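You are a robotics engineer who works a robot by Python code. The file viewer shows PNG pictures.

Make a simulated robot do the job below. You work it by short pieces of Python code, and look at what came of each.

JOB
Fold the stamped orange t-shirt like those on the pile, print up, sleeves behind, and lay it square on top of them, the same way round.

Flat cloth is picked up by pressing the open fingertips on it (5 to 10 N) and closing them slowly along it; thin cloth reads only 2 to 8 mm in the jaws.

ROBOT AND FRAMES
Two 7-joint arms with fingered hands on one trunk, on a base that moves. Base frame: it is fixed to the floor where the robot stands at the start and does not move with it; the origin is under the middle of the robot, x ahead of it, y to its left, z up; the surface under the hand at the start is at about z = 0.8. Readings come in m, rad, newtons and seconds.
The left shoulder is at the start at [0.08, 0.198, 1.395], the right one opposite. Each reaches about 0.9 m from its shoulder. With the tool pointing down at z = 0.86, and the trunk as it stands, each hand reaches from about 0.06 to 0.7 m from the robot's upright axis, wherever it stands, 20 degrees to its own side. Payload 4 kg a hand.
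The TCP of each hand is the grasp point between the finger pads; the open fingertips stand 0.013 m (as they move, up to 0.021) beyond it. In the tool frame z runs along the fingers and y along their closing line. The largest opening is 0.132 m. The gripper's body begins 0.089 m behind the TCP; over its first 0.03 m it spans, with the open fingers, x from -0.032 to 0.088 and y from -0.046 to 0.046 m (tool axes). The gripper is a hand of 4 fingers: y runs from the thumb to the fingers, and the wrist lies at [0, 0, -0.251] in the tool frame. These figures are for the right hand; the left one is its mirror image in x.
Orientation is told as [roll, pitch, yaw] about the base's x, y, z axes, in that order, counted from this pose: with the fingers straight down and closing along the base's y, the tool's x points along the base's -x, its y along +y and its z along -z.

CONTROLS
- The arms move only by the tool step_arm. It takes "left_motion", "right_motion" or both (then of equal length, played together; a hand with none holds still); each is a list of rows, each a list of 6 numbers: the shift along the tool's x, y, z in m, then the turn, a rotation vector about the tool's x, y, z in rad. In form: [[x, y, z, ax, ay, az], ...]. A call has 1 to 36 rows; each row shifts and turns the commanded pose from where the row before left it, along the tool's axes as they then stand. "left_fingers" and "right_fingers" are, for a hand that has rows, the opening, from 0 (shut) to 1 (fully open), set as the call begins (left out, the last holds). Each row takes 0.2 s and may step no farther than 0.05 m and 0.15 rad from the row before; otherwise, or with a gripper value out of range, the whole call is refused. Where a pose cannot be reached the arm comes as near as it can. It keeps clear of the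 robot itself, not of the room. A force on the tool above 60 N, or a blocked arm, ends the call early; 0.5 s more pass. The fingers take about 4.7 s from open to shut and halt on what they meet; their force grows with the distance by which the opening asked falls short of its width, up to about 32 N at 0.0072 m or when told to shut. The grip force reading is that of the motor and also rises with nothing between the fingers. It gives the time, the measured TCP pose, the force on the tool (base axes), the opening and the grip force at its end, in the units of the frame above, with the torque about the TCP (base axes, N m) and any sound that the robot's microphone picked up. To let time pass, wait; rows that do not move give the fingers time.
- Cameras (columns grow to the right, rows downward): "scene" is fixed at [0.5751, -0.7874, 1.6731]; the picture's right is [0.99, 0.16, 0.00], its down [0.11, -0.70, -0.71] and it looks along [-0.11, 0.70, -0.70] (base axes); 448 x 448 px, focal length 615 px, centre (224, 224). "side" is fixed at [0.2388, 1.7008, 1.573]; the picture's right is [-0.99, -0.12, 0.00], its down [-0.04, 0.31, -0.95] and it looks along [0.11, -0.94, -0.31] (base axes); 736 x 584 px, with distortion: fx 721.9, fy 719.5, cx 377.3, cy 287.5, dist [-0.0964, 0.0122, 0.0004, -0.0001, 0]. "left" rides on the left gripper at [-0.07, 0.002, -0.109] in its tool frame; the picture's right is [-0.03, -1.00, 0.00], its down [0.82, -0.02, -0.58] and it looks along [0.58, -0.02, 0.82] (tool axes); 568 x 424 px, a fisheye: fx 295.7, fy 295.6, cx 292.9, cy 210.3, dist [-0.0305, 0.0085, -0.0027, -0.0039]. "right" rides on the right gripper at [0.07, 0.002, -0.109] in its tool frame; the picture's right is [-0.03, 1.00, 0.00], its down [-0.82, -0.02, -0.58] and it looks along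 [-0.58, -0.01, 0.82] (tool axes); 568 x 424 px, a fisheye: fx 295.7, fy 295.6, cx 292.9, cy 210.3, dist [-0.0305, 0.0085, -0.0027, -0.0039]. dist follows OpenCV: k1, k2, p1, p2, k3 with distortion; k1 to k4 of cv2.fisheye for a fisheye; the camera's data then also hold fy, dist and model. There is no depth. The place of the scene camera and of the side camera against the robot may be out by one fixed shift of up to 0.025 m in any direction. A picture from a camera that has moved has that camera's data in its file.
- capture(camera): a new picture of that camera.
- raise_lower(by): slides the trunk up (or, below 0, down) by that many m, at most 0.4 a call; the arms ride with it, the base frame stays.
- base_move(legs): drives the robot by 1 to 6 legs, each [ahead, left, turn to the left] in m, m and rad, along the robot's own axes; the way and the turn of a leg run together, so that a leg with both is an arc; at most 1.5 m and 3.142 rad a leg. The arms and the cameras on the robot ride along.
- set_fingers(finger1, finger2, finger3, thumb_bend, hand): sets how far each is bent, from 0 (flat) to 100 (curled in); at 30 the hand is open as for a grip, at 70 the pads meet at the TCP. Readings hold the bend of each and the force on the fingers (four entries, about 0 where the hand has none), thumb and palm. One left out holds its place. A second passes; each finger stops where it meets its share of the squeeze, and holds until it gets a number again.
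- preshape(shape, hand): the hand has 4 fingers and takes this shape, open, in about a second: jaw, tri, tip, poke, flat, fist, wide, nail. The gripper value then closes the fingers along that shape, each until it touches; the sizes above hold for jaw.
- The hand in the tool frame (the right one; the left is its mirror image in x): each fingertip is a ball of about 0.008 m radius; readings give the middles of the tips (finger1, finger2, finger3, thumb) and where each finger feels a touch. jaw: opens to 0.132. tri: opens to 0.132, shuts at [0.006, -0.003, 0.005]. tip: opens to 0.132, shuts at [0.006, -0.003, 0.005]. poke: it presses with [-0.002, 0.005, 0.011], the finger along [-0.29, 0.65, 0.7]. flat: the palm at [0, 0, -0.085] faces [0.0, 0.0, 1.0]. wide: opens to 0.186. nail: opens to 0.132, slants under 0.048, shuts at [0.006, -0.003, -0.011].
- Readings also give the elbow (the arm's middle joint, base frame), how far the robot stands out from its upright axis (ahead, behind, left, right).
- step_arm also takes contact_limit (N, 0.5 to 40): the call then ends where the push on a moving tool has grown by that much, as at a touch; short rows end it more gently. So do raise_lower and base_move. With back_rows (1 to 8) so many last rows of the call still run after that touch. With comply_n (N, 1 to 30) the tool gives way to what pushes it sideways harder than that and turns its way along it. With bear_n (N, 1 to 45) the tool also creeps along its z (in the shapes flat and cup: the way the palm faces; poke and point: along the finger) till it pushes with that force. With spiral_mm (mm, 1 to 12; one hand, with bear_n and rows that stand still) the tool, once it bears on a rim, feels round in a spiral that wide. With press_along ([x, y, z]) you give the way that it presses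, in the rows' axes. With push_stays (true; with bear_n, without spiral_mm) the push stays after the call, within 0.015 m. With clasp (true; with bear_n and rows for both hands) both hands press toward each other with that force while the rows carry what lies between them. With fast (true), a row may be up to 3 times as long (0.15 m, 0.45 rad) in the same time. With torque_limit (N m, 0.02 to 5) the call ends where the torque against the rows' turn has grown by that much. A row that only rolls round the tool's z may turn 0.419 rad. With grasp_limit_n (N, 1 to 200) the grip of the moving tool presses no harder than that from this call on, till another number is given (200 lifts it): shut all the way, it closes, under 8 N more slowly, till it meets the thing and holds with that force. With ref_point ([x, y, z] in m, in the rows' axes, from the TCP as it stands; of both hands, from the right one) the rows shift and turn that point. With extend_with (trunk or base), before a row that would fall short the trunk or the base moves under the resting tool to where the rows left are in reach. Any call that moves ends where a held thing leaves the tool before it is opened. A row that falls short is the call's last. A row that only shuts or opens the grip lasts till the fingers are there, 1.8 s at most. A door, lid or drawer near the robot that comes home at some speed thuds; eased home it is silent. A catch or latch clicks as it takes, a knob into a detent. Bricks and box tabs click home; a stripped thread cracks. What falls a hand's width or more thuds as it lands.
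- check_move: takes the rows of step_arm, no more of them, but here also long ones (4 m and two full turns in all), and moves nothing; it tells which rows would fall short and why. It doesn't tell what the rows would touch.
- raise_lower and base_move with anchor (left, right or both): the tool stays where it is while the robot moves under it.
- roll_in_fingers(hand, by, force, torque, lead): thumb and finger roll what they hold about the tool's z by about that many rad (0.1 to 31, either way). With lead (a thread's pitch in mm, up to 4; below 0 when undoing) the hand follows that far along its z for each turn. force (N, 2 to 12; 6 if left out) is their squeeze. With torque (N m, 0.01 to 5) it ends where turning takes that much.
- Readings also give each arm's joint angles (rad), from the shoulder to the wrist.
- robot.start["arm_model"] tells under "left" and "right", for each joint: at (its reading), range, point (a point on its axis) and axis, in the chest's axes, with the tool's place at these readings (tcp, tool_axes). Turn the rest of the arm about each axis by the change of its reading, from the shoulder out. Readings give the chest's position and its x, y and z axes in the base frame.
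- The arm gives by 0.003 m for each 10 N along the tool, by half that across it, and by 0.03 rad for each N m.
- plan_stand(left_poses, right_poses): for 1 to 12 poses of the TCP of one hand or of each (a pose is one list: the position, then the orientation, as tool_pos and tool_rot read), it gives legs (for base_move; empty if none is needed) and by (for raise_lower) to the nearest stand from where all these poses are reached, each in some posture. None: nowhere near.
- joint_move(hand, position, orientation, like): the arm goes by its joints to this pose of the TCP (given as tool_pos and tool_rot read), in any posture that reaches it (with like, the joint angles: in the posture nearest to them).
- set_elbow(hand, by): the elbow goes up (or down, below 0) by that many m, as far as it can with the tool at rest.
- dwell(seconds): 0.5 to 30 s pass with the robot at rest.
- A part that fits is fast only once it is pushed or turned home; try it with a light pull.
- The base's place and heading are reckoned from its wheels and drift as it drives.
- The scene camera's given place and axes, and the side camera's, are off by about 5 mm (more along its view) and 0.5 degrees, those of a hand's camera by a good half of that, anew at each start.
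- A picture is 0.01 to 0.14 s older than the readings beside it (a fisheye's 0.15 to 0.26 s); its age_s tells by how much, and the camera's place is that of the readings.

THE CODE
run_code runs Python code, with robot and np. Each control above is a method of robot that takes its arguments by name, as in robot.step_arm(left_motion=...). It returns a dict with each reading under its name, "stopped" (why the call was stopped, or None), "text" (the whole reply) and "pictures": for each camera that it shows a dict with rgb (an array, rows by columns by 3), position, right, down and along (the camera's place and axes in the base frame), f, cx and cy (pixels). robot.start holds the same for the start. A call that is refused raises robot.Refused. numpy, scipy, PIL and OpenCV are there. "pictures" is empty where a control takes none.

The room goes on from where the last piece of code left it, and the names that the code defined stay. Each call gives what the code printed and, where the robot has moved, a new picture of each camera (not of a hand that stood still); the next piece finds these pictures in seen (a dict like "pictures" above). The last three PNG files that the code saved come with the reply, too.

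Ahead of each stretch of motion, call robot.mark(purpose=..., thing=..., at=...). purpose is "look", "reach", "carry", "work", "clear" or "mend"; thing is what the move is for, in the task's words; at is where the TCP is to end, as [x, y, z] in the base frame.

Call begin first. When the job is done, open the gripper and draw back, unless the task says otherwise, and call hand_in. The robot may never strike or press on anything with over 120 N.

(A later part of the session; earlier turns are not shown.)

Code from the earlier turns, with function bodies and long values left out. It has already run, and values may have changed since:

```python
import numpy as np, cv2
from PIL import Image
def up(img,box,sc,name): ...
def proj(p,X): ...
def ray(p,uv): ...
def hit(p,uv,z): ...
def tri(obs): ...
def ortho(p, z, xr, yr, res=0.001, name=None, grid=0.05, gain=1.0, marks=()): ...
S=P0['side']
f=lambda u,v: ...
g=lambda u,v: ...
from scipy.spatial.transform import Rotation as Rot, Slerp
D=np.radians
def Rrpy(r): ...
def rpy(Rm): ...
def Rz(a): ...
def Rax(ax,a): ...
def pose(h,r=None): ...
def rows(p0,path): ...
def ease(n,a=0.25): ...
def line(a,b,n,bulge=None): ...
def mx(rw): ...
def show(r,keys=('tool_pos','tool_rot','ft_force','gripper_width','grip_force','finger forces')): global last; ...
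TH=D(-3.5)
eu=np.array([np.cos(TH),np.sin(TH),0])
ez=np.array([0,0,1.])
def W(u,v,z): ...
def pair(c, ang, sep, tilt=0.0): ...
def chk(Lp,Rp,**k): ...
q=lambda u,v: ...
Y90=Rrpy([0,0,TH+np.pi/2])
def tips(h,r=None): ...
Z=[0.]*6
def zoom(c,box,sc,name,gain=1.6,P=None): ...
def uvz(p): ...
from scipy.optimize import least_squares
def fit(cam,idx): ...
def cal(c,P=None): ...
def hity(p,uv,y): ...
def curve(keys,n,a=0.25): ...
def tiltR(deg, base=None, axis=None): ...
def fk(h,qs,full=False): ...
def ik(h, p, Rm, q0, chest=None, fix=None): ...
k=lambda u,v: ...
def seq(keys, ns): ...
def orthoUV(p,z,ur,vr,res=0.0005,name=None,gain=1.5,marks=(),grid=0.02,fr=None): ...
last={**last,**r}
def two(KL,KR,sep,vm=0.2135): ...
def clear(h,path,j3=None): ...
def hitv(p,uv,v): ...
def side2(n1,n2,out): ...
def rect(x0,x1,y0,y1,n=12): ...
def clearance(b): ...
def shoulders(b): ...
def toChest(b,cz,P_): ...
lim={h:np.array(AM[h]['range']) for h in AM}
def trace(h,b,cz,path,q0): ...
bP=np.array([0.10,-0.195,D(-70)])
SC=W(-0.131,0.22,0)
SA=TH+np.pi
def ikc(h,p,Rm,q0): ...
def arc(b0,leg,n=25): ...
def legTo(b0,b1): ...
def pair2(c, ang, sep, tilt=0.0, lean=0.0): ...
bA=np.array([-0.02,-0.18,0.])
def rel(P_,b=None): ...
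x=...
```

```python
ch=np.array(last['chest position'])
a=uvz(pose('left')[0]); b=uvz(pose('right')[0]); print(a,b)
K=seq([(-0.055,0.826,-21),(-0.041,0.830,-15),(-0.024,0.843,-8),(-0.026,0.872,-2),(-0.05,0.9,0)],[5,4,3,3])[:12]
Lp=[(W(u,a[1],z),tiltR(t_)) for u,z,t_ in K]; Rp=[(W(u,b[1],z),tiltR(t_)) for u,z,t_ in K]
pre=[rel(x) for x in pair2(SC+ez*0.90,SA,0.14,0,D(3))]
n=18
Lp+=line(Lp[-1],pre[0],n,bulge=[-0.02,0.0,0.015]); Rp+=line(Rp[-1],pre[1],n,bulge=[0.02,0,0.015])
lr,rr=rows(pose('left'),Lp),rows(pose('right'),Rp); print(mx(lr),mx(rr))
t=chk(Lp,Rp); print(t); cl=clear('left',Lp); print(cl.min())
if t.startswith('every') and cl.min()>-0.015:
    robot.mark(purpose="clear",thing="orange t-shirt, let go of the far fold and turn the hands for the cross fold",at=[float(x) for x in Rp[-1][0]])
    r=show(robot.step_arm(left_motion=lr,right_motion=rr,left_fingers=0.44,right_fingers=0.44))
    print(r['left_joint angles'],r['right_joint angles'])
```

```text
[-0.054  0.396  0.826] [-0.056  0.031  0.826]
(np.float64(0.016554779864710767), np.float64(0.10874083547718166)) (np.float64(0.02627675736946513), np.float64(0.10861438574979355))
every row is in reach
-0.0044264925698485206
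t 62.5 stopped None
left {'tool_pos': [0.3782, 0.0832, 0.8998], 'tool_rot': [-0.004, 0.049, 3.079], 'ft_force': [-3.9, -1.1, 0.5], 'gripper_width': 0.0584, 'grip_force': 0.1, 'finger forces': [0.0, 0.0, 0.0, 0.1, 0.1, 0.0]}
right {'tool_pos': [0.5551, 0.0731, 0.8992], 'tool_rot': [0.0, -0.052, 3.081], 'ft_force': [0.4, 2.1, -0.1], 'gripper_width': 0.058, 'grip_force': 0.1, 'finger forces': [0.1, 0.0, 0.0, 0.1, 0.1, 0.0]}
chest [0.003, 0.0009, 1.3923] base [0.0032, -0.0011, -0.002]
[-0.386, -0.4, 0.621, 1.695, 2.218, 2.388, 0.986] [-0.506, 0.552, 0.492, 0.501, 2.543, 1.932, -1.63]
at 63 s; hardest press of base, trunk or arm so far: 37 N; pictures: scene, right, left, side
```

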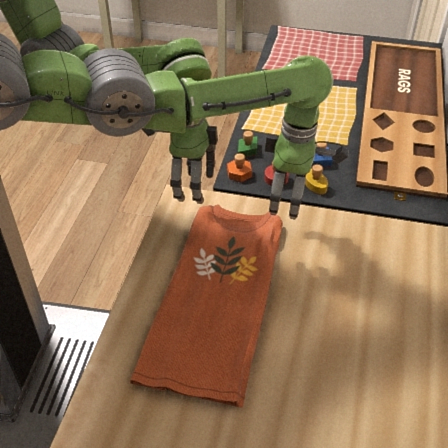

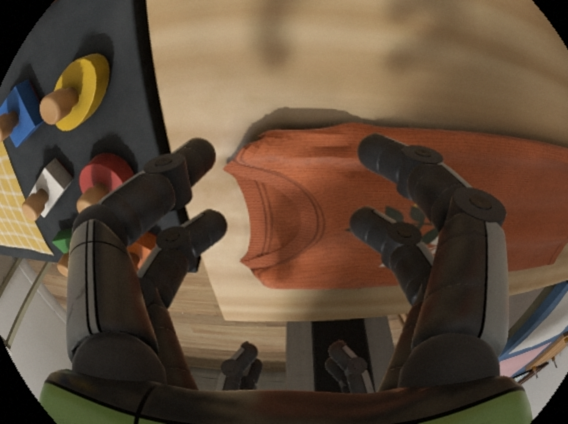

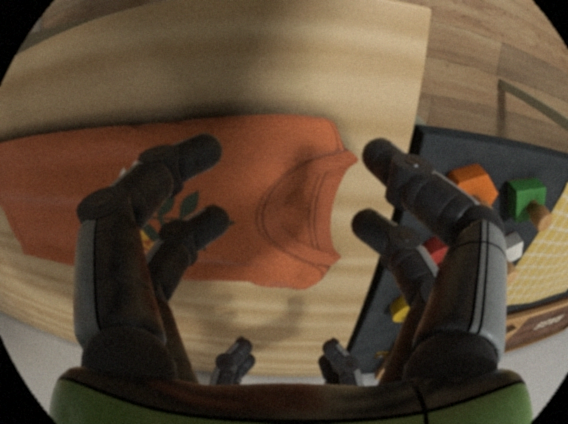

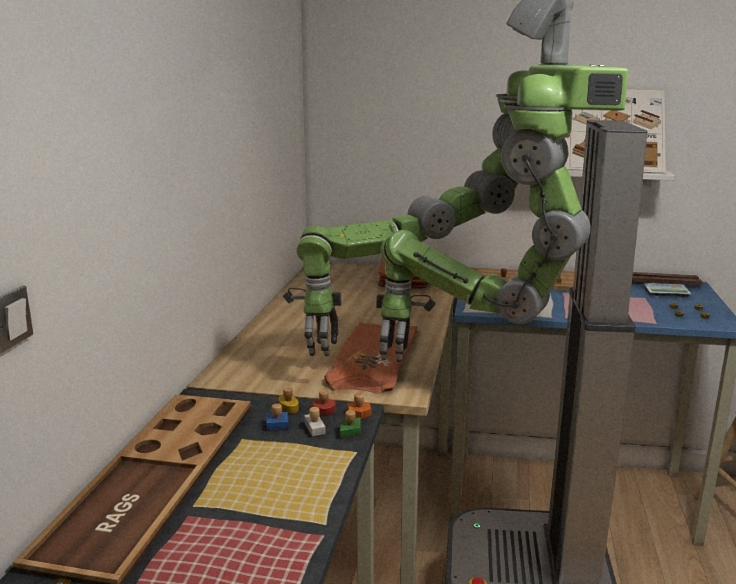

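```python
P10=dict(seen)
ims=[orthoUV(p,0.812,(-0.27,0.02),(-0.03,0.49),res=0.0006,gain=g_) for p,g_ in((cal('scene'),1.1),(P10['left'],1.5),(P10['right'],1.4))]
Image.fromarray(np.hstack(ims)).save('a.png')
zoom('side',(270,220,450,405),6,'b.png',1.5); zoom('scene',(120,190,300,420),4.8,'c.png',1.2)
```

```text
at 63 s; hardest press of base, trunk or arm so far: 37 N; pictures: a.png, b.png, c.png
```

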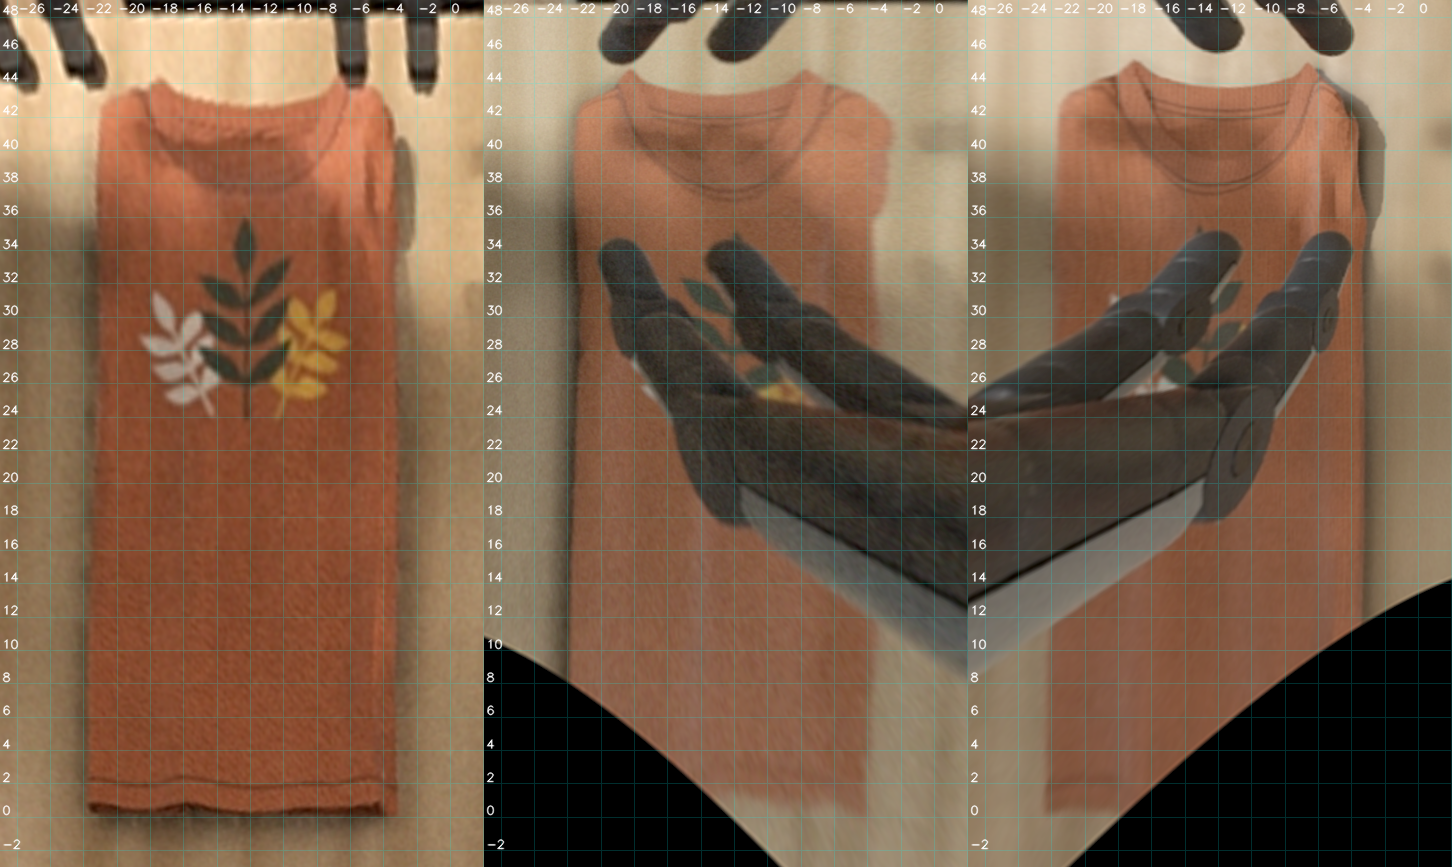

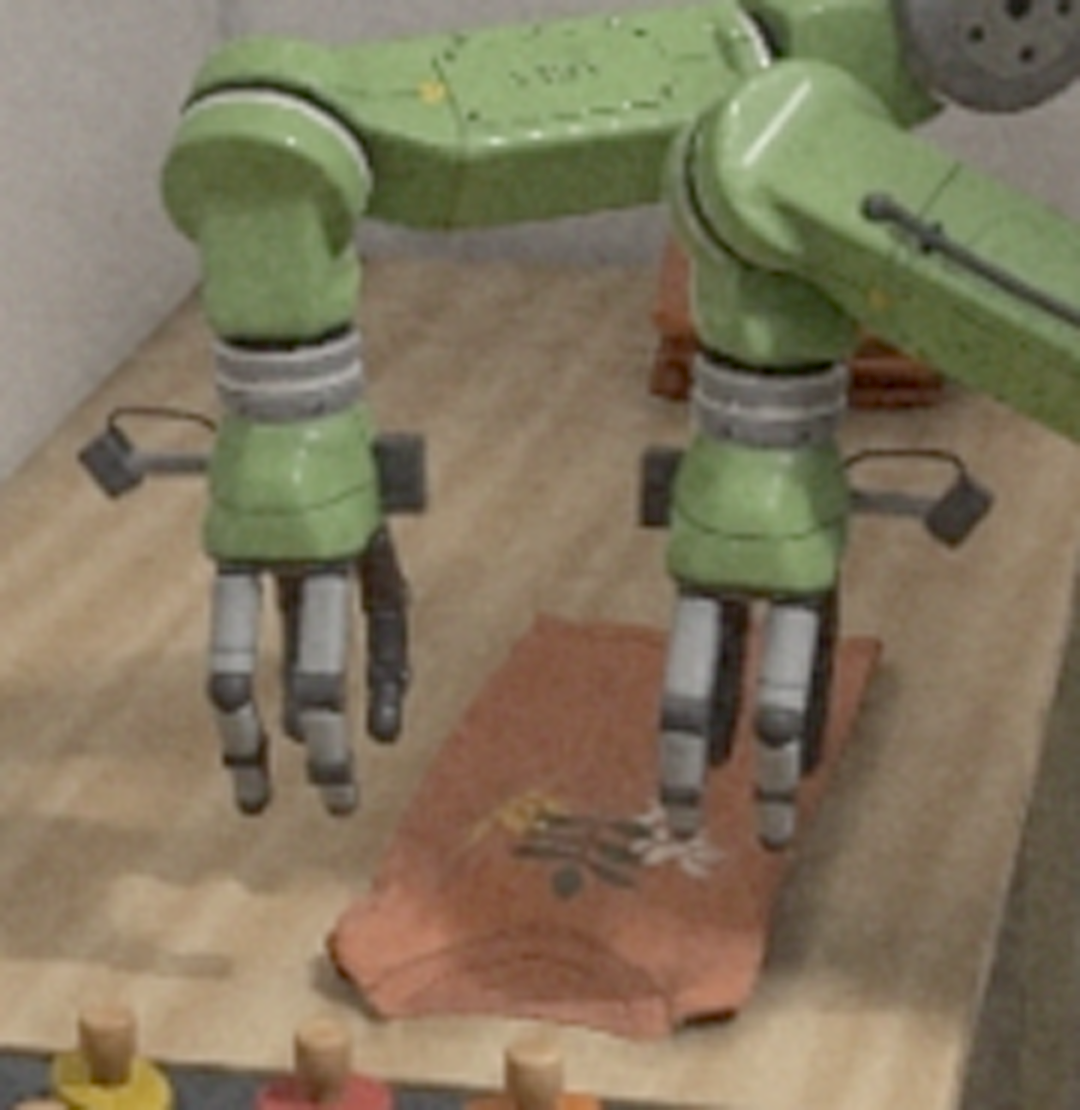

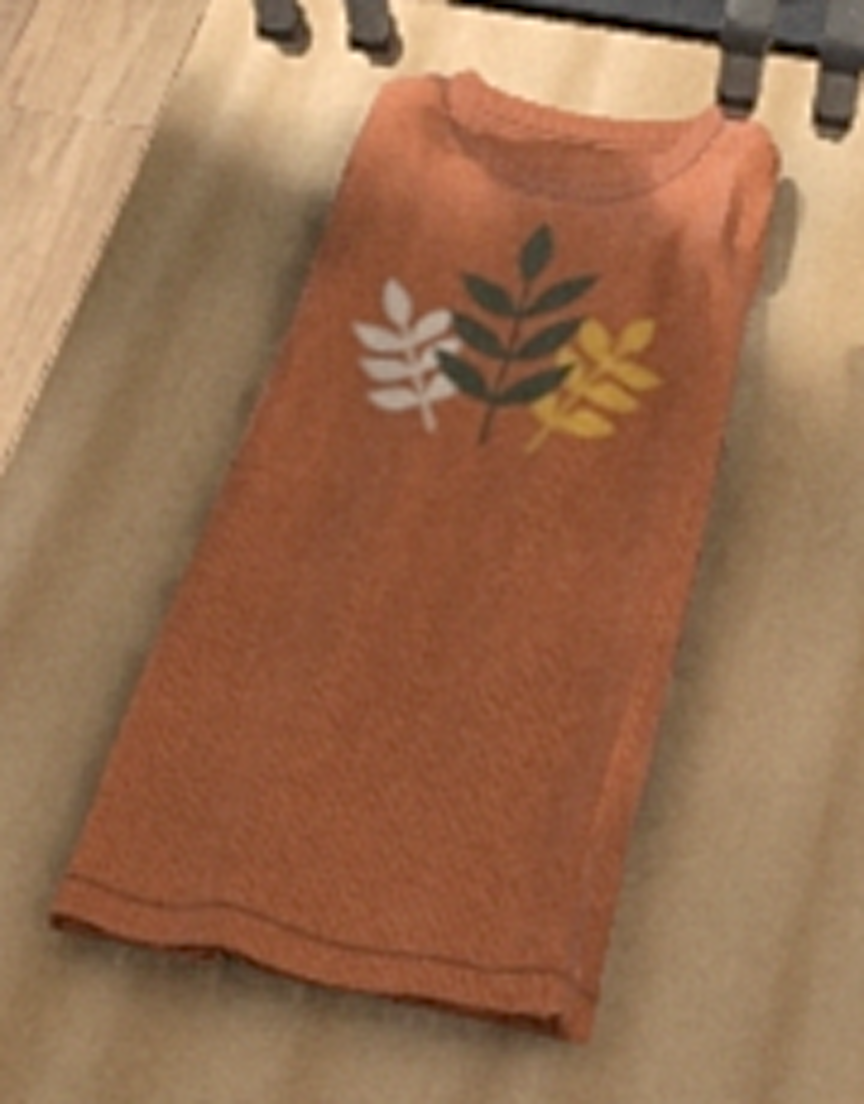

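```python
SC=W(-0.1235,0.22,0)
robot.mark(purpose="reach",thing="orange t-shirt, the middle of the folded strip",at=[0.538,-0.106,0.9])
r=show(robot.base_move(legs=[[-0.016,-0.179,0.0]]))
print(r['text'][-900:])
```

```text
t 64.7 stopped None
left {'tool_pos': [0.3639, -0.0967, 0.9004], 'tool_rot': [-0.005, 0.049, 3.077], 'ft_force': [-1.8, -1.8, 1.5], 'gripper_width': 0.0584, 'grip_force': 0.0, 'finger forces': [0.0, 0.1, 0.1, 0.0, 0.1, 0.0]}
right {'tool_pos': [0.5405, -0.1075, 0.8995], 'tool_rot': [-0.002, -0.052, 3.079], 'ft_force': [-0.2, 2.9, 0.5], 'gripper_width': 0.058, 'grip_force': 0.0, 'finger forces': [0.0, 0.0, 0.1, 0.0, 0.0, 0.0]}
chest [-0.0117, -0.1792, 1.3923] base [-0.0173, -0.1784, -0.004]
0.983]
left_elbow: [0.072, 0.016, 1.082]
right_tool_pos: [0.5405, -0.1075, 0.8995]
right_tool_rot: [-0.002, -0.052, 3.079]
right_ft_force: [-0.2, 2.9, 0.5]
right_moment: [-0.22, -0.4, -0.41]
right_gripper_width: 0.058
right_grip_force: 0.0
right_shape: jaw
right_bend: [52.0, 53.0, 52.0, 53.0]
right_finger forces: [0.0, 0.0, 0.1, 0.0, 0.0, 0.0]
right_fingertips: [[0.0174, 0.0367, 0.005], [-0.0177, 0.0377, 0.0041], [-0.0179, -0.0374, 0.0046], [0.0182, -0.0376, 0.0051]]
right_joint angles: [-0.504, 0.55, 0.494, 0.501, 2.543, 1.932, -1.632]
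right_elbow: [0.285, -0.255, 1.196]
trunk travel left (down, up): [-0.802, 0.038]
robot x, y, heading: [-0.0173, -0.1784, -0.004]
stands out: [0.66, 0.28, 0.29, 0.29]
chest position: [-0.0117, -0.1792, 1.3923]
chest axes: [[1.0, -0.0012, -0.002], [0.0012, 1.0, 0.0005], [0.002, -0.0005, 1.0]]
hardest press of base, trunk or arm so far: 37 N
stops so far: 1
at 65 s; hardest press of base, trunk or arm so far: 37 N; pictures: scene, right, left, side
```

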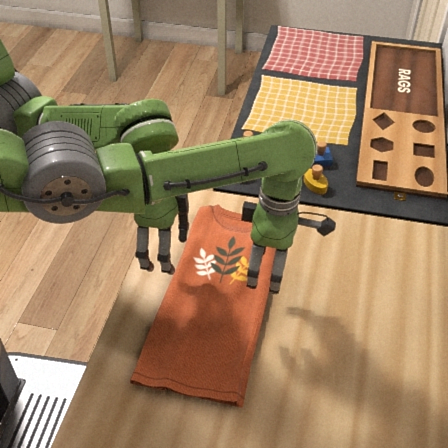

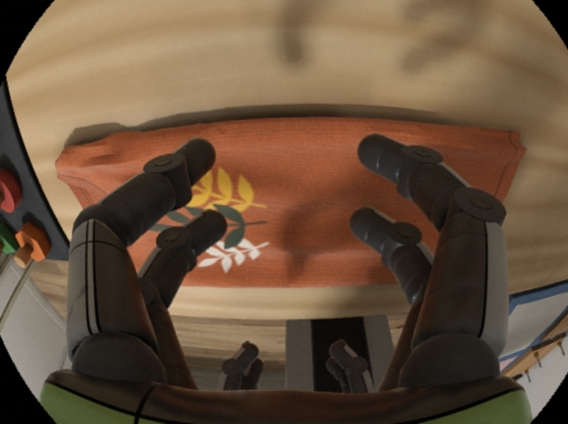

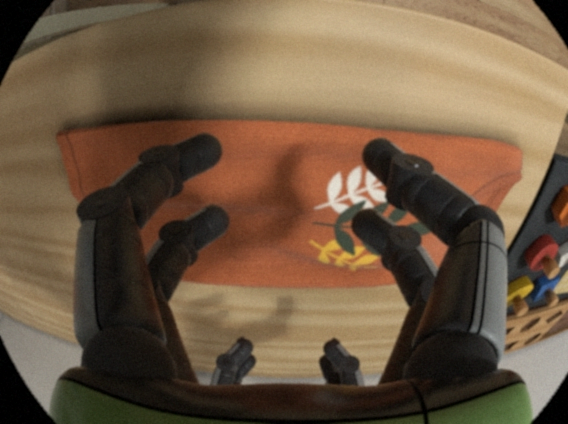

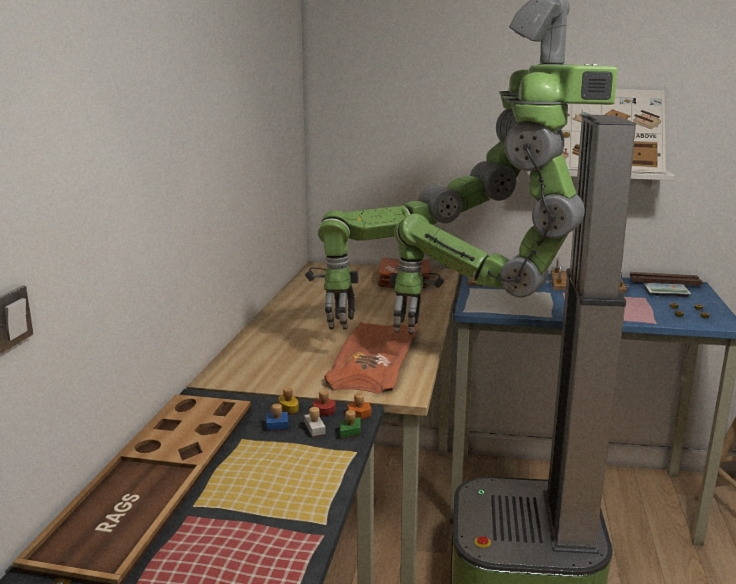

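```python
P11=dict(seen); mk=tips('left')+tips('right')
ims=[orthoUV(p,0.812,(-0.27,0.02),(-0.03,0.49),res=0.0006,gain=g_,marks=mk) for p,g_ in((P11['left'],1.5),(P11['right'],1.4))]
Image.fromarray(np.hstack(ims)).save('a.png')
for nm,a,b in(('green stem',(313,224),(268,222)),('white stem',(314,209),(269,243)),('yellow stem',(310,240),(265,207))):
    X,e=tri([(P11['left'],a),(P11['right'],b)]); print(nm,uvz(X),e)
zoom('side',(420,440,640,584),5,'b.png',1.6)
```

```text
green stem [-0.123  0.24   0.813] [0.0014675789346864695, 0.0014675789346864487]
white stem [-0.143  0.239  0.818] [0.0020821313493238312, 0.002082131349323822]
yellow stem [-0.105  0.239  0.815] [0.0027349476567141294, 0.002734947656714142]
at 65 s; hardest press of base, trunk or arm so far: 37 N; pictures: a.png, b.png
```

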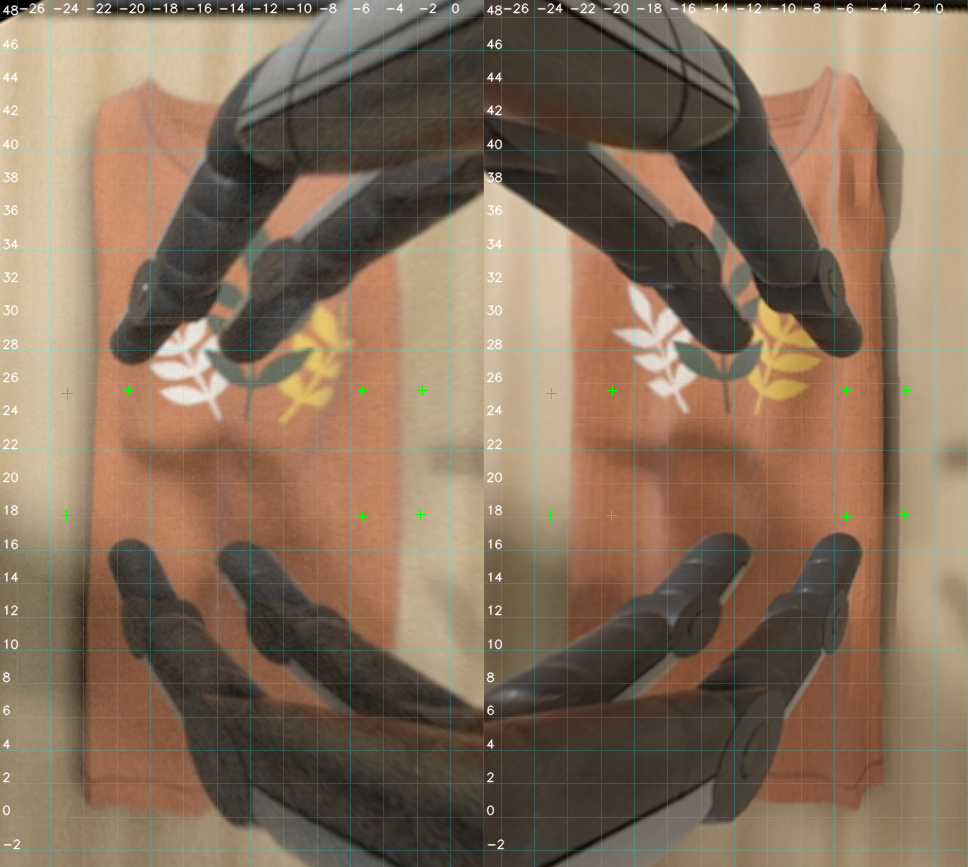

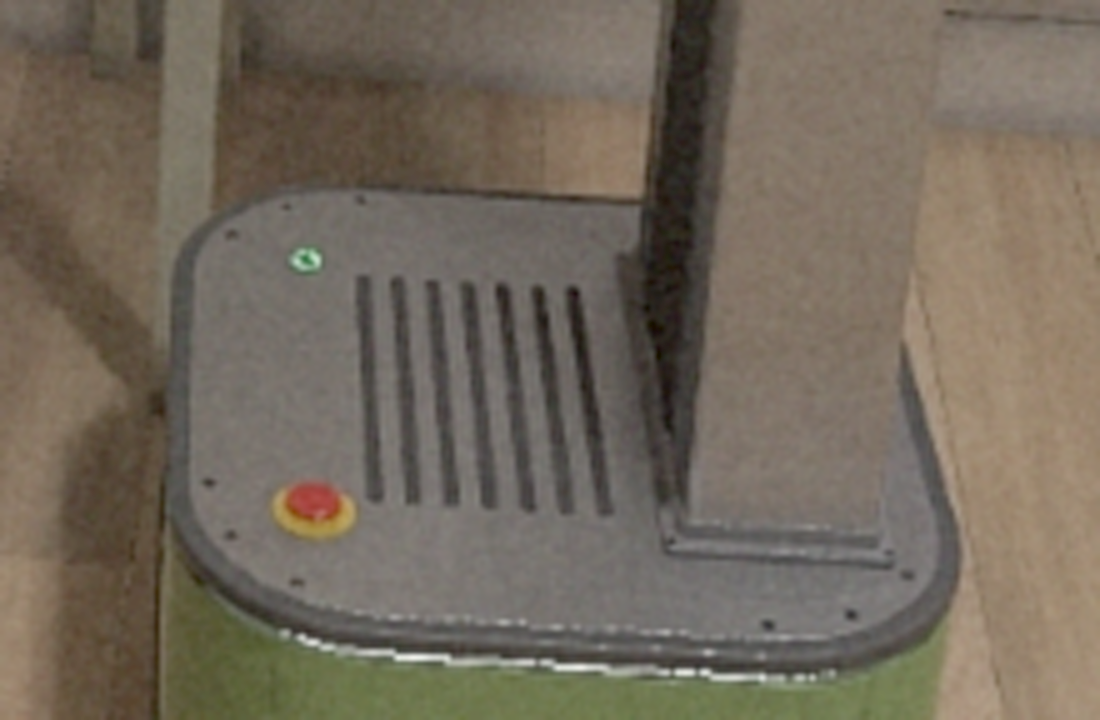

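```python
SC=W(-0.1235,0.215,0); SEP=0.141; LEAN=D(3)
x=pair2(SC+ez*0.831,SA,SEP,0,LEAN)
Lp=line(pose('left'),x[0],6); Rp=line(pose('right'),x[1],6)
t=chk(Lp,Rp); print(t)
if t.startswith('every'):
    robot.mark(purpose="reach",thing="orange t-shirt, press and pinch the cross fold line",at=[float(x[1][0][0]),float(x[1][0][1]),0.819])
    r=robot.step_arm(left_motion=rows(pose('left'),Lp),right_motion=rows(pose('right'),Rp)); last={**last,**r}; print(r['stopped'])
    if r['stopped'] is None:
        dn=[[0,0,0.003,0,0,0]]*3+[Z]*5
        r=show(robot.step_arm(left_motion=dn,right_motion=dn,bear_n=8))
        print([uvz(p) for p in tips('left')+tips('right')])
```

```text
every row is in reach
None
t 68.6 stopped None
left {'tool_pos': [0.364, -0.0989, 0.8172], 'tool_rot': [0.002, 0.058, 3.077], 'ft_force': [-1.8, -0.5, 4.8], 'gripper_width': 0.0584, 'grip_force': 0.1, 'finger forces': [0.0, 0.1, 0.1, 0.1, 0.0, 0.1]}
right {'tool_pos': [0.5402, -0.1087, 0.8165], 'tool_rot': [-0.002, -0.054, 3.08], 'ft_force': [0.7, 2.8, 8.7], 'gripper_width': 0.0576, 'grip_force': 0.0, 'finger forces': [0.1, 0.1, 0.0, 0.1, 0.0, 0.0]}
chest [-0.0128, -0.1777, 1.3924] base [-0.0172, -0.1782, -0.004]
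[array([-0.23 ,  0.179,  0.811]), array([-0.194,  0.179,  0.814]), array([-0.193,  0.254,  0.813]), array([-0.23 ,  0.252,  0.811]), array([-0.018,  0.18 ,  0.81 ]), array([-0.053,  0.179,  0.813]), array([-0.053,  0.254,  0.813]), array([-0.017,  0.255,  0.811])]
at 69 s; hardest press of base, trunk or arm so far: 37 N; pictures: scene, right, left, side
```

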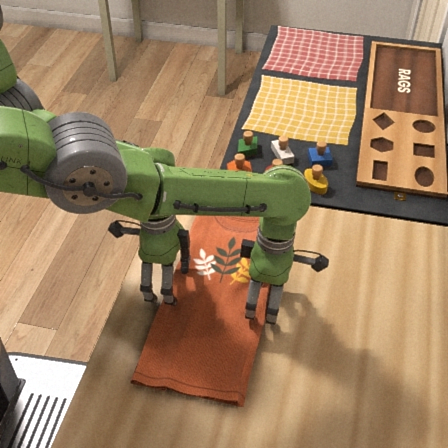

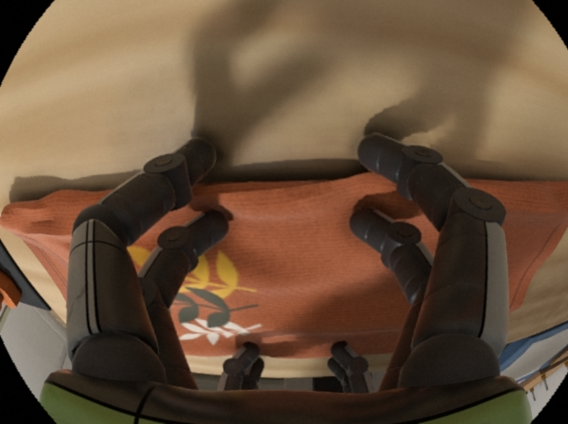

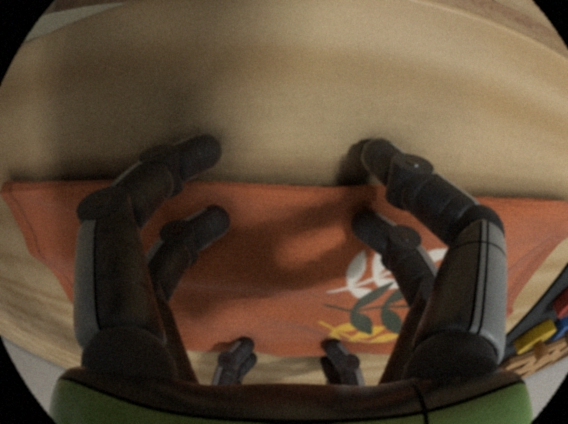

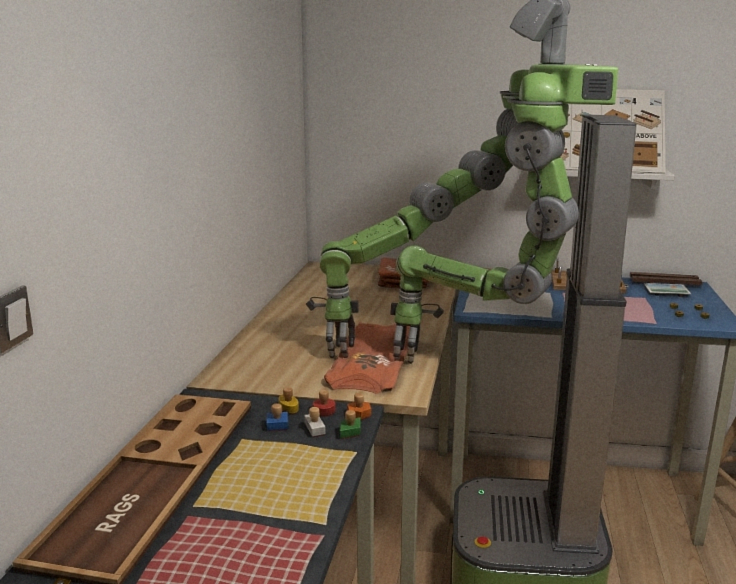

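```python
x=pair2(SC+ez*0.8178,SA,SEP,0,D(0))
Lp=line(pose('left'),x[0],3); Rp=line(pose('right'),x[1],3)
t=chk(Lp,Rp); print(t)
if t.startswith('every'):
    r=show(robot.step_arm(left_motion=rows(pose('left'),Lp)+[Z]*5,right_motion=rows(pose('right'),Rp)+[Z]*5,bear_n=8))
    print([uvz(p) for p in tips('left')+tips('right')])
    if r['stopped'] is None and min(r['left_ft_force'][2],r['right_ft_force'][2])>5.5:
        r=show(robot.step_arm(left_motion=[Z]*4,right_motion=[Z]*4,left_fingers=0,right_fingers=0,bear_n=8))
        print([uvz(p) for p in tips('left')+tips('right')])
```

```text
every row is in reach
t 70.7 stopped None
left {'tool_pos': [0.3646, -0.0997, 0.8179], 'tool_rot': [0.0, -0.002, 3.082], 'ft_force': [-3.5, 0.5, 8.1], 'gripper_width': 0.0584, 'grip_force': 0.1, 'finger forces': [0.0, 0.0, 0.0, 0.0, 0.0, 0.1]}
right {'tool_pos': [0.5398, -0.1094, 0.8174], 'tool_rot': [0.0, 0.0, 3.081], 'ft_force': [-0.2, 3.5, 7.8], 'gripper_width': 0.058, 'grip_force': 0.0, 'finger forces': [0.0, 0.0, 0.0, 0.0, 0.0, 0.1]}
chest [-0.013, -0.1771, 1.3923] base [-0.0172, -0.1782, -0.004]
[array([-0.229,  0.178,  0.813]), array([-0.193,  0.178,  0.814]), array([-0.193,  0.253,  0.813]), array([-0.23 ,  0.251,  0.813]), array([-0.018,  0.18 ,  0.812]), array([-0.053,  0.179,  0.813]), array([-0.053,  0.254,  0.813]), array([-0.017,  0.254,  0.812])]
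t 74.3 stopped None
left {'tool_pos': [0.3639, -0.1001, 0.8184], 'tool_rot': [0.005, -0.004, 3.082], 'ft_force': [-3.7, -0.8, 4.8], 'gripper_width': 0.0, 'grip_force': 31.8, 'finger forces': [0.0, 0.1, 0.0, 0.0, 0.1, 0.0]}
right {'tool_pos': [0.5399, -0.111, 0.8169], 'tool_rot': [0.002, 0.0, 3.081], 'ft_force': [0.2, 1.9, 7.5], 'gripper_width': 0.0, 'grip_force': 31.9, 'finger forces': [0.1, 0.0, 0.1, 0.1, 0.0, 0.1]}
chest [-0.0126, -0.1778, 1.3922] base [-0.0172, -0.1782, -0.004]
[array([-0.23 ,  0.208,  0.812]), array([-0.193,  0.207,  0.814]), array([-0.194,  0.227,  0.814]), array([-0.23 ,  0.217,  0.814]), array([-0.018,  0.209,  0.809]), array([-0.053,  0.207,  0.814]), array([-0.053,  0.224,  0.813]), array([-0.017,  0.218,  0.811])]
at 75 s; hardest press of base, trunk or arm so far: 37 N; pictures: scene, right, left, side
```

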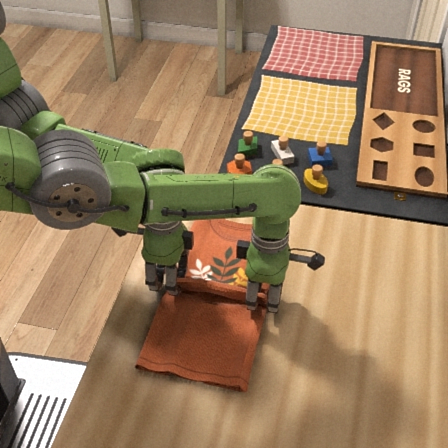

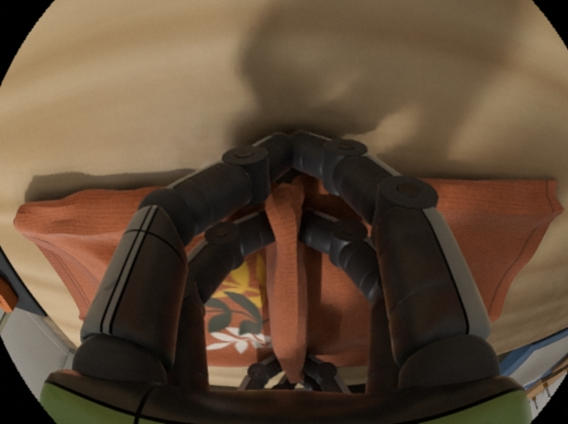

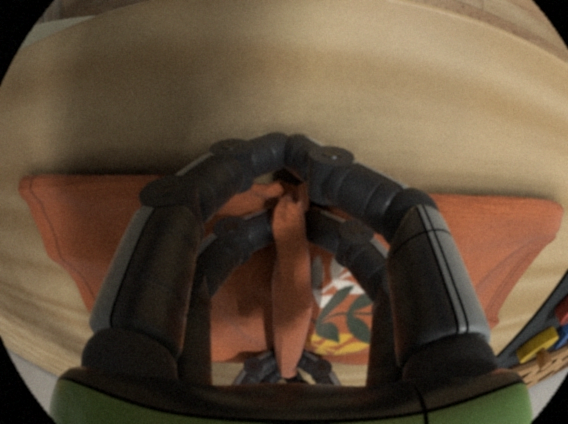

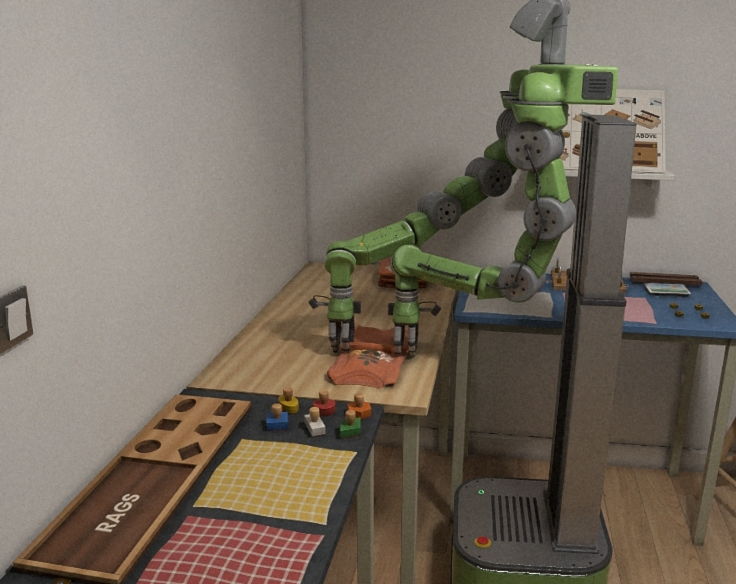

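```python
P12=dict(seen)
zoom('right',(200,120,380,400),3.6,'a1.png',1.9); zoom('left',(200,120,380,400),3.6,'a2.png',1.8); side2('a1.png','a2.png','a.png')
zoom('scene',(120,200,320,410),5,'b.png',1.3)
Sx=cal('side')
f2=lambda u,v:(420+u/5,440+v/5)
print('leg foot',hit(Sx,f2(155,412),0),hit(S,f2(155,412),0))
for y in(-0.46,-0.48): print('leg faces',hity(Sx,f2(165,50),y),hity(Sx,f2(218,50),y))
print('right leg foot',hit(Sx,(699,545.7),0),hit(Sx,(694,544),0),hit(Sx,(704,545.7),0))
b=np.array(last['robot x, y, heading'])
for z in(0.22,0.24,0.26):
    print(z,[np.round((hit(Sx,f2(*p),z)[:2]-b[:2]),3).tolist() for p in[(170,400),(195,232),(250,198),(400,188),(500,655),(250,615),(180,545),(960,560),(690,520),(880,530),(640,245)]])
# draw the model of the legs and base on the side picture
im=cv2.resize(Sx['rgb'],None,fx=2,fy=2,interpolation=cv2.INTER_CUBIC); im=(255*(im/255.)**(1/1.4)).astype(np.uint8)
def pl(P3,col): cv2.polylines(im,[np.round(proj(Sx,np.array(P3))*2).astype(np.int32)],False,col,1,cv2.LINE_AA)
for x_ in(0.183,0.227): pl([(x_,-0.468,z) for z in np.linspace(0,0.76,9)],(255,0,0))
pl([(0.227,-0.468,0),(0.183,-0.468,0)],(255,0,0))
pl([(x_,-0.445+(0.24-x_)*0.07,0.79) for x_ in np.linspace(0.24,-0.6,9)],(255,255,0))
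ring=[]
for cx_,cy_,a0 in((0.155,0.165,0),(-0.195,0.165,90),(-0.195,-0.165,180),(0.155,-0.165,270)):
    ring+=[(b[0]+cx_+0.085*np.cos(D(a0+a)),b[1]+cy_+0.085*np.sin(D(a0+a)),0.24) for a in range(0,91,15)]
pl(ring+ring[:1],(0,255,255))
Image.fromarray(im[560:,820:]).save('c.png')
```

```text
leg foot [ 0.222 -0.475  0.   ] [ 0.232 -0.465  0.   ]
leg faces [ 0.226 -0.46   0.307] [ 0.19  -0.46   0.309]
leg faces [ 0.226 -0.48   0.295] [ 0.189 -0.48   0.297]
right leg foot [-0.634 -0.419  0.   ] [-0.619 -0.427  0.   ] [-0.652 -0.42   0.   ]
0.22 [[0.231, -0.007], [0.218, -0.195], [0.181, -0.24], [0.079, -0.263], [0.042, 0.212], [0.181, 0.191], [0.222, 0.133], [-0.232, 0.104], [-0.078, 0.08], [-0.189, 0.08], [-0.077, -0.21]]
0.24 [[0.231, 0.02], [0.218, -0.165], [0.182, -0.209], [0.082, -0.232], [0.045, 0.236], [0.182, 0.216], [0.222, 0.159], [-0.225, 0.13], [-0.073, 0.107], [-0.183, 0.106], [-0.073, -0.179]]
0.26 [[0.231, 0.048], [0.219, -0.134], [0.183, -0.178], [0.084, -0.2], [0.048, 0.261], [0.183, 0.241], [0.223, 0.184], [-0.218, 0.156], [-0.069, 0.133], [-0.177, 0.133], [-0.068, -0.148]]
at 75 s; hardest press of base, trunk or arm so far: 37 N; pictures: a.png, b.png, c.png
```

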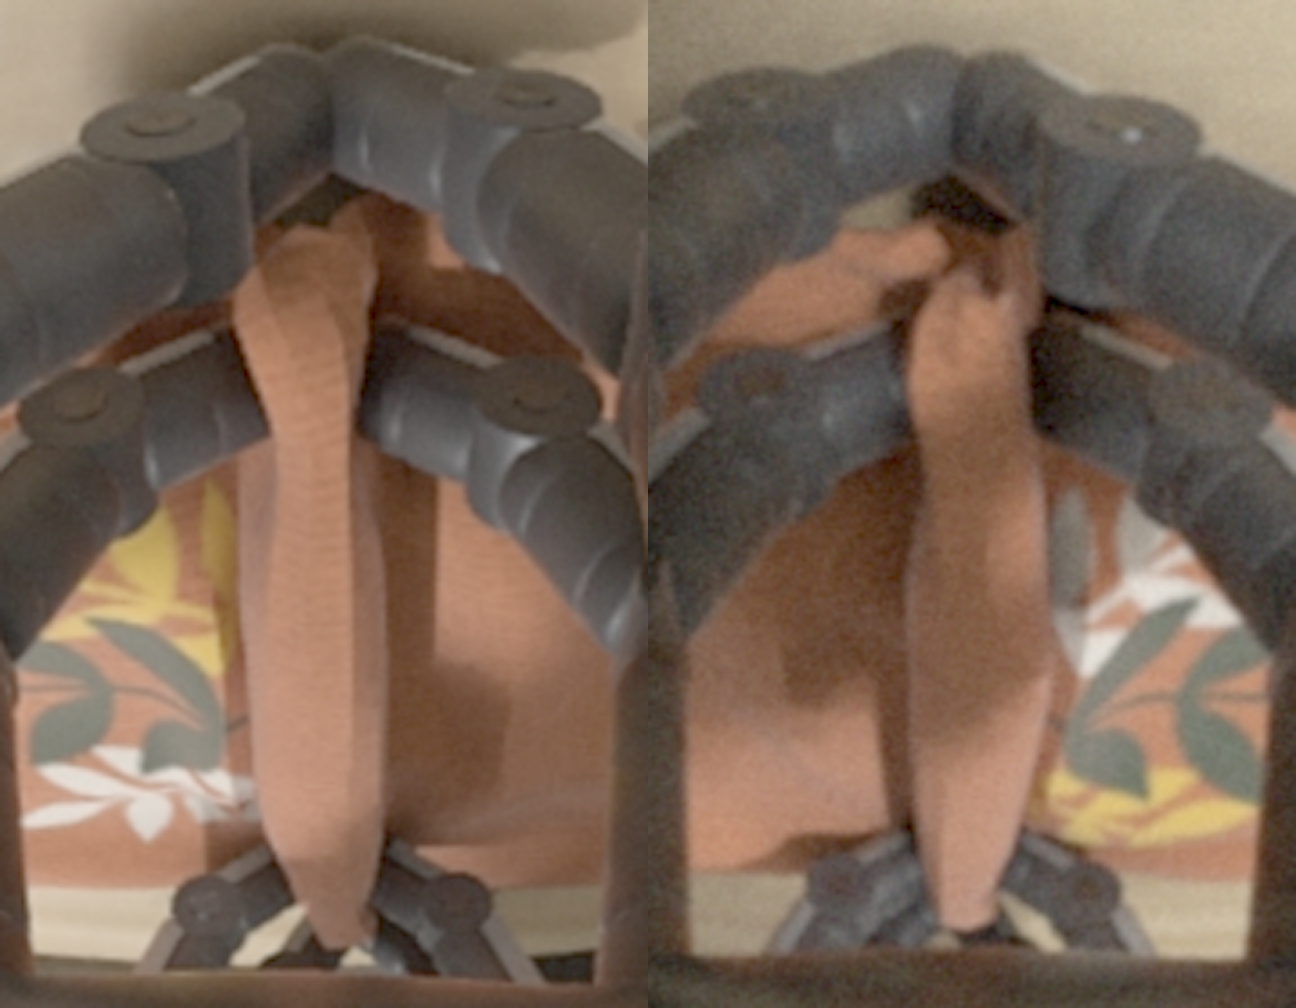

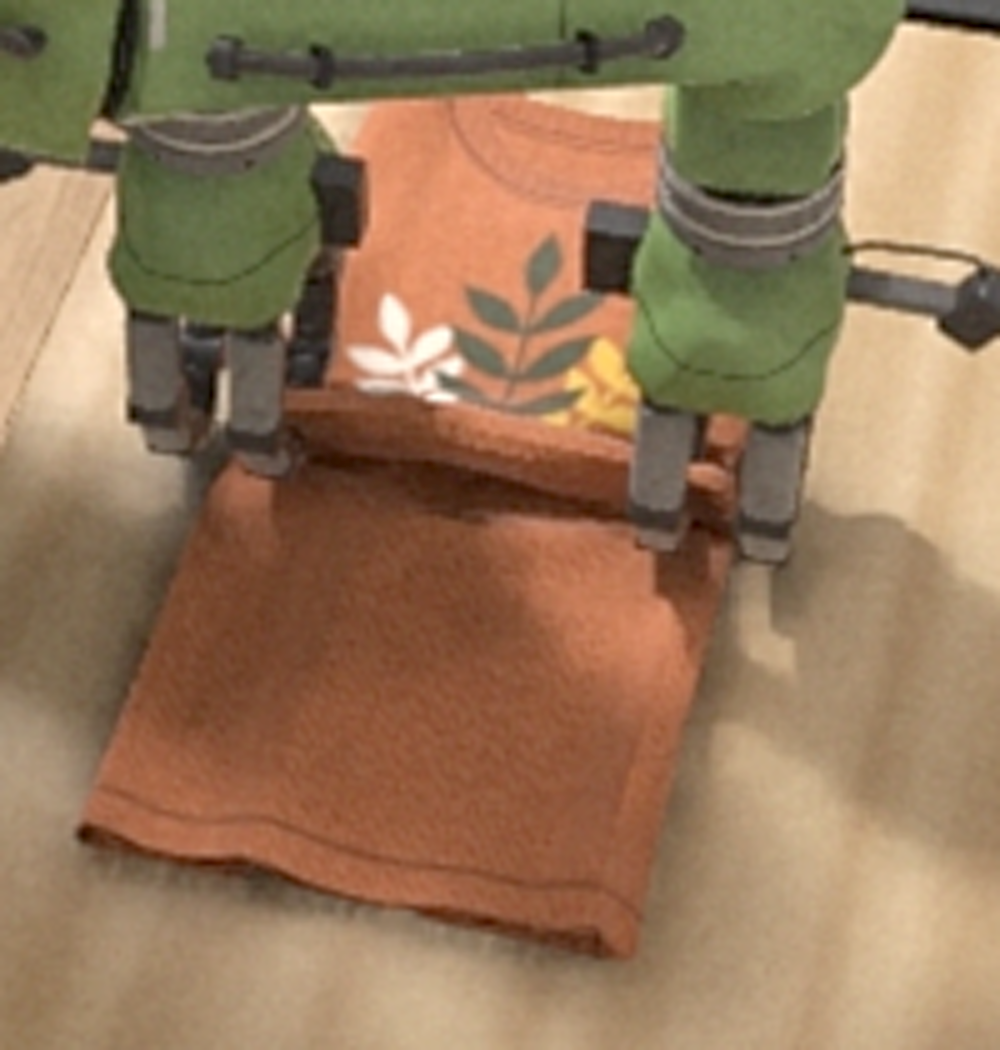

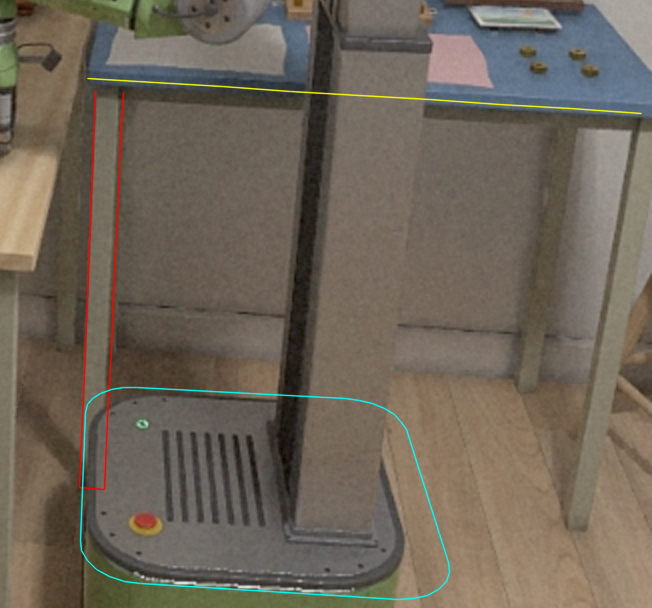

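```python
def clearP(h,path):
    ch=np.array(last['chest position']); hd=last['robot x, y, heading'][2]; Rb=Rz(hd)
    q0=np.array(last[h+'_joint angles']); out=[]
    for p,Q in path:
        qq,e,P=ik(h,Rb.T@(p-ch),Rb.T@Q,q0); q0=qq; out.append(np.r_[P[2][:2],e,qq])
    return np.array(out)
SC=W(-0.1235,0.214,0); n=14
E=ease(n); ps=[pair2(SC+ez*(0.818+t_*(1.025-0.818))+eu*0.015*t_**2,SA,SEP+0.002*t_,0,D(2)*t_) for t_ in E]
Lp=[p[0] for p in ps]; Rp=[p[1] for p in ps]
t=chk(Lp,Rp); print(t); c=clearP('left',Lp); print(np.round(c[::2],3),np.round(c[-1],3))
```

```text
every row is in reach
[[ 0.036  0.215  0.    -0.383 -0.276  0.411  1.572  2.418  2.111  1.173]
 [ 0.032  0.217  0.    -0.384 -0.306  0.472  1.608  2.356  2.212  1.113]
 [ 0.026  0.219  0.    -0.384 -0.349  0.582  1.639  2.249  2.37   1.008]
 [ 0.018  0.222  0.    -0.384 -0.399  0.725  1.632  2.128  2.53   0.887]
 [ 0.009  0.226  0.    -0.382 -0.465  0.916  1.575  2.003  2.679  0.762]
 [-0.002  0.23   0.    -0.38  -0.545  1.146  1.471  1.895  2.797  0.652]
 [-0.009  0.233  0.    -0.378 -0.598  1.304  1.385  1.838  2.857  0.594]] [-0.011  0.233  0.    -0.377 -0.613  1.346  1.36   1.832  2.862  0.588]
at 77 s; hardest press of base, trunk or arm so far: 37 N; pictures: scene, side
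```

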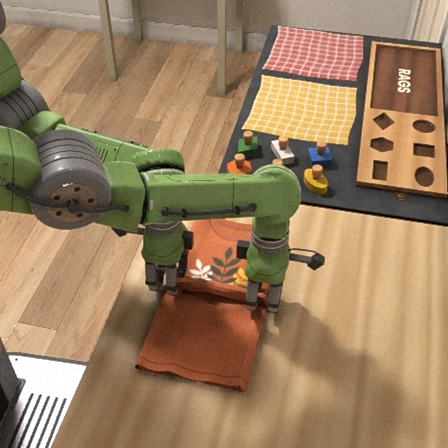

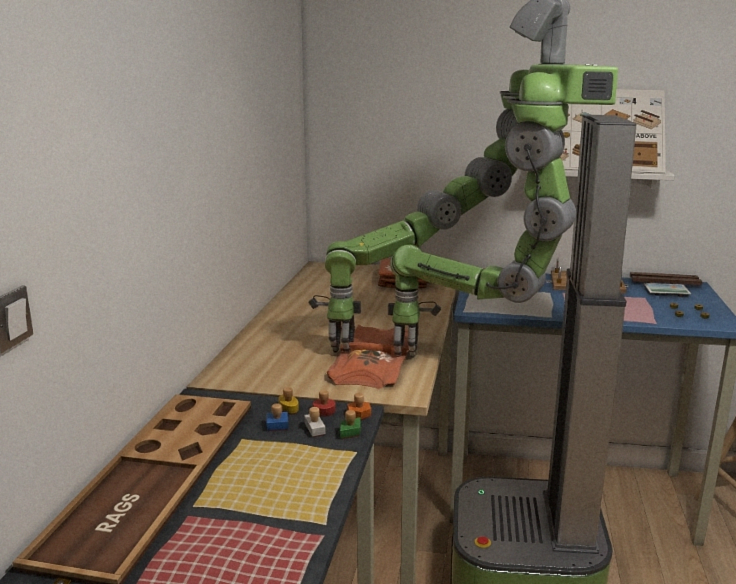

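```python
robot.mark(purpose="work",thing="orange t-shirt, lift at the middle to fold it in half",at=[float(x) for x in Rp[-1][0]])
r=show(robot.step_arm(left_motion=rows(pose('left'),Lp),right_motion=rows(pose('right'),Rp)))
print(r['left_joint angles'],r['right_joint angles'])
```

```text
t 80.6 stopped None
left {'tool_pos': [0.3782, -0.1023, 1.0221], 'tool_rot': [-0.002, 0.033, 3.084], 'ft_force': [-3.0, -1.7, 1.8], 'gripper_width': 0.0, 'grip_force': 31.9, 'finger forces': [0.0, 0.0, 0.0, 0.0, 0.0, 0.0]}
right {'tool_pos': [0.555, -0.1136, 1.0215], 'tool_rot': [-0.004, -0.033, 3.081], 'ft_force': [-0.1, 2.8, -1.0], 'gripper_width': 0.0, 'grip_force': 32.2, 'finger forces': [0.0, 0.0, 0.0, 0.1, 0.0, 0.0]}
chest [-0.0114, -0.1775, 1.3923] base [-0.0172, -0.1782, -0.004]
[-0.384, -0.6, 1.325, 1.375, 1.81, 2.883, 0.574] [-0.485, 0.515, 0.792, 0.499, 2.309, 2.316, -1.873]
at 81 s; hardest press of base, trunk or arm so far: 37 N; pictures: scene, right, left, side
```

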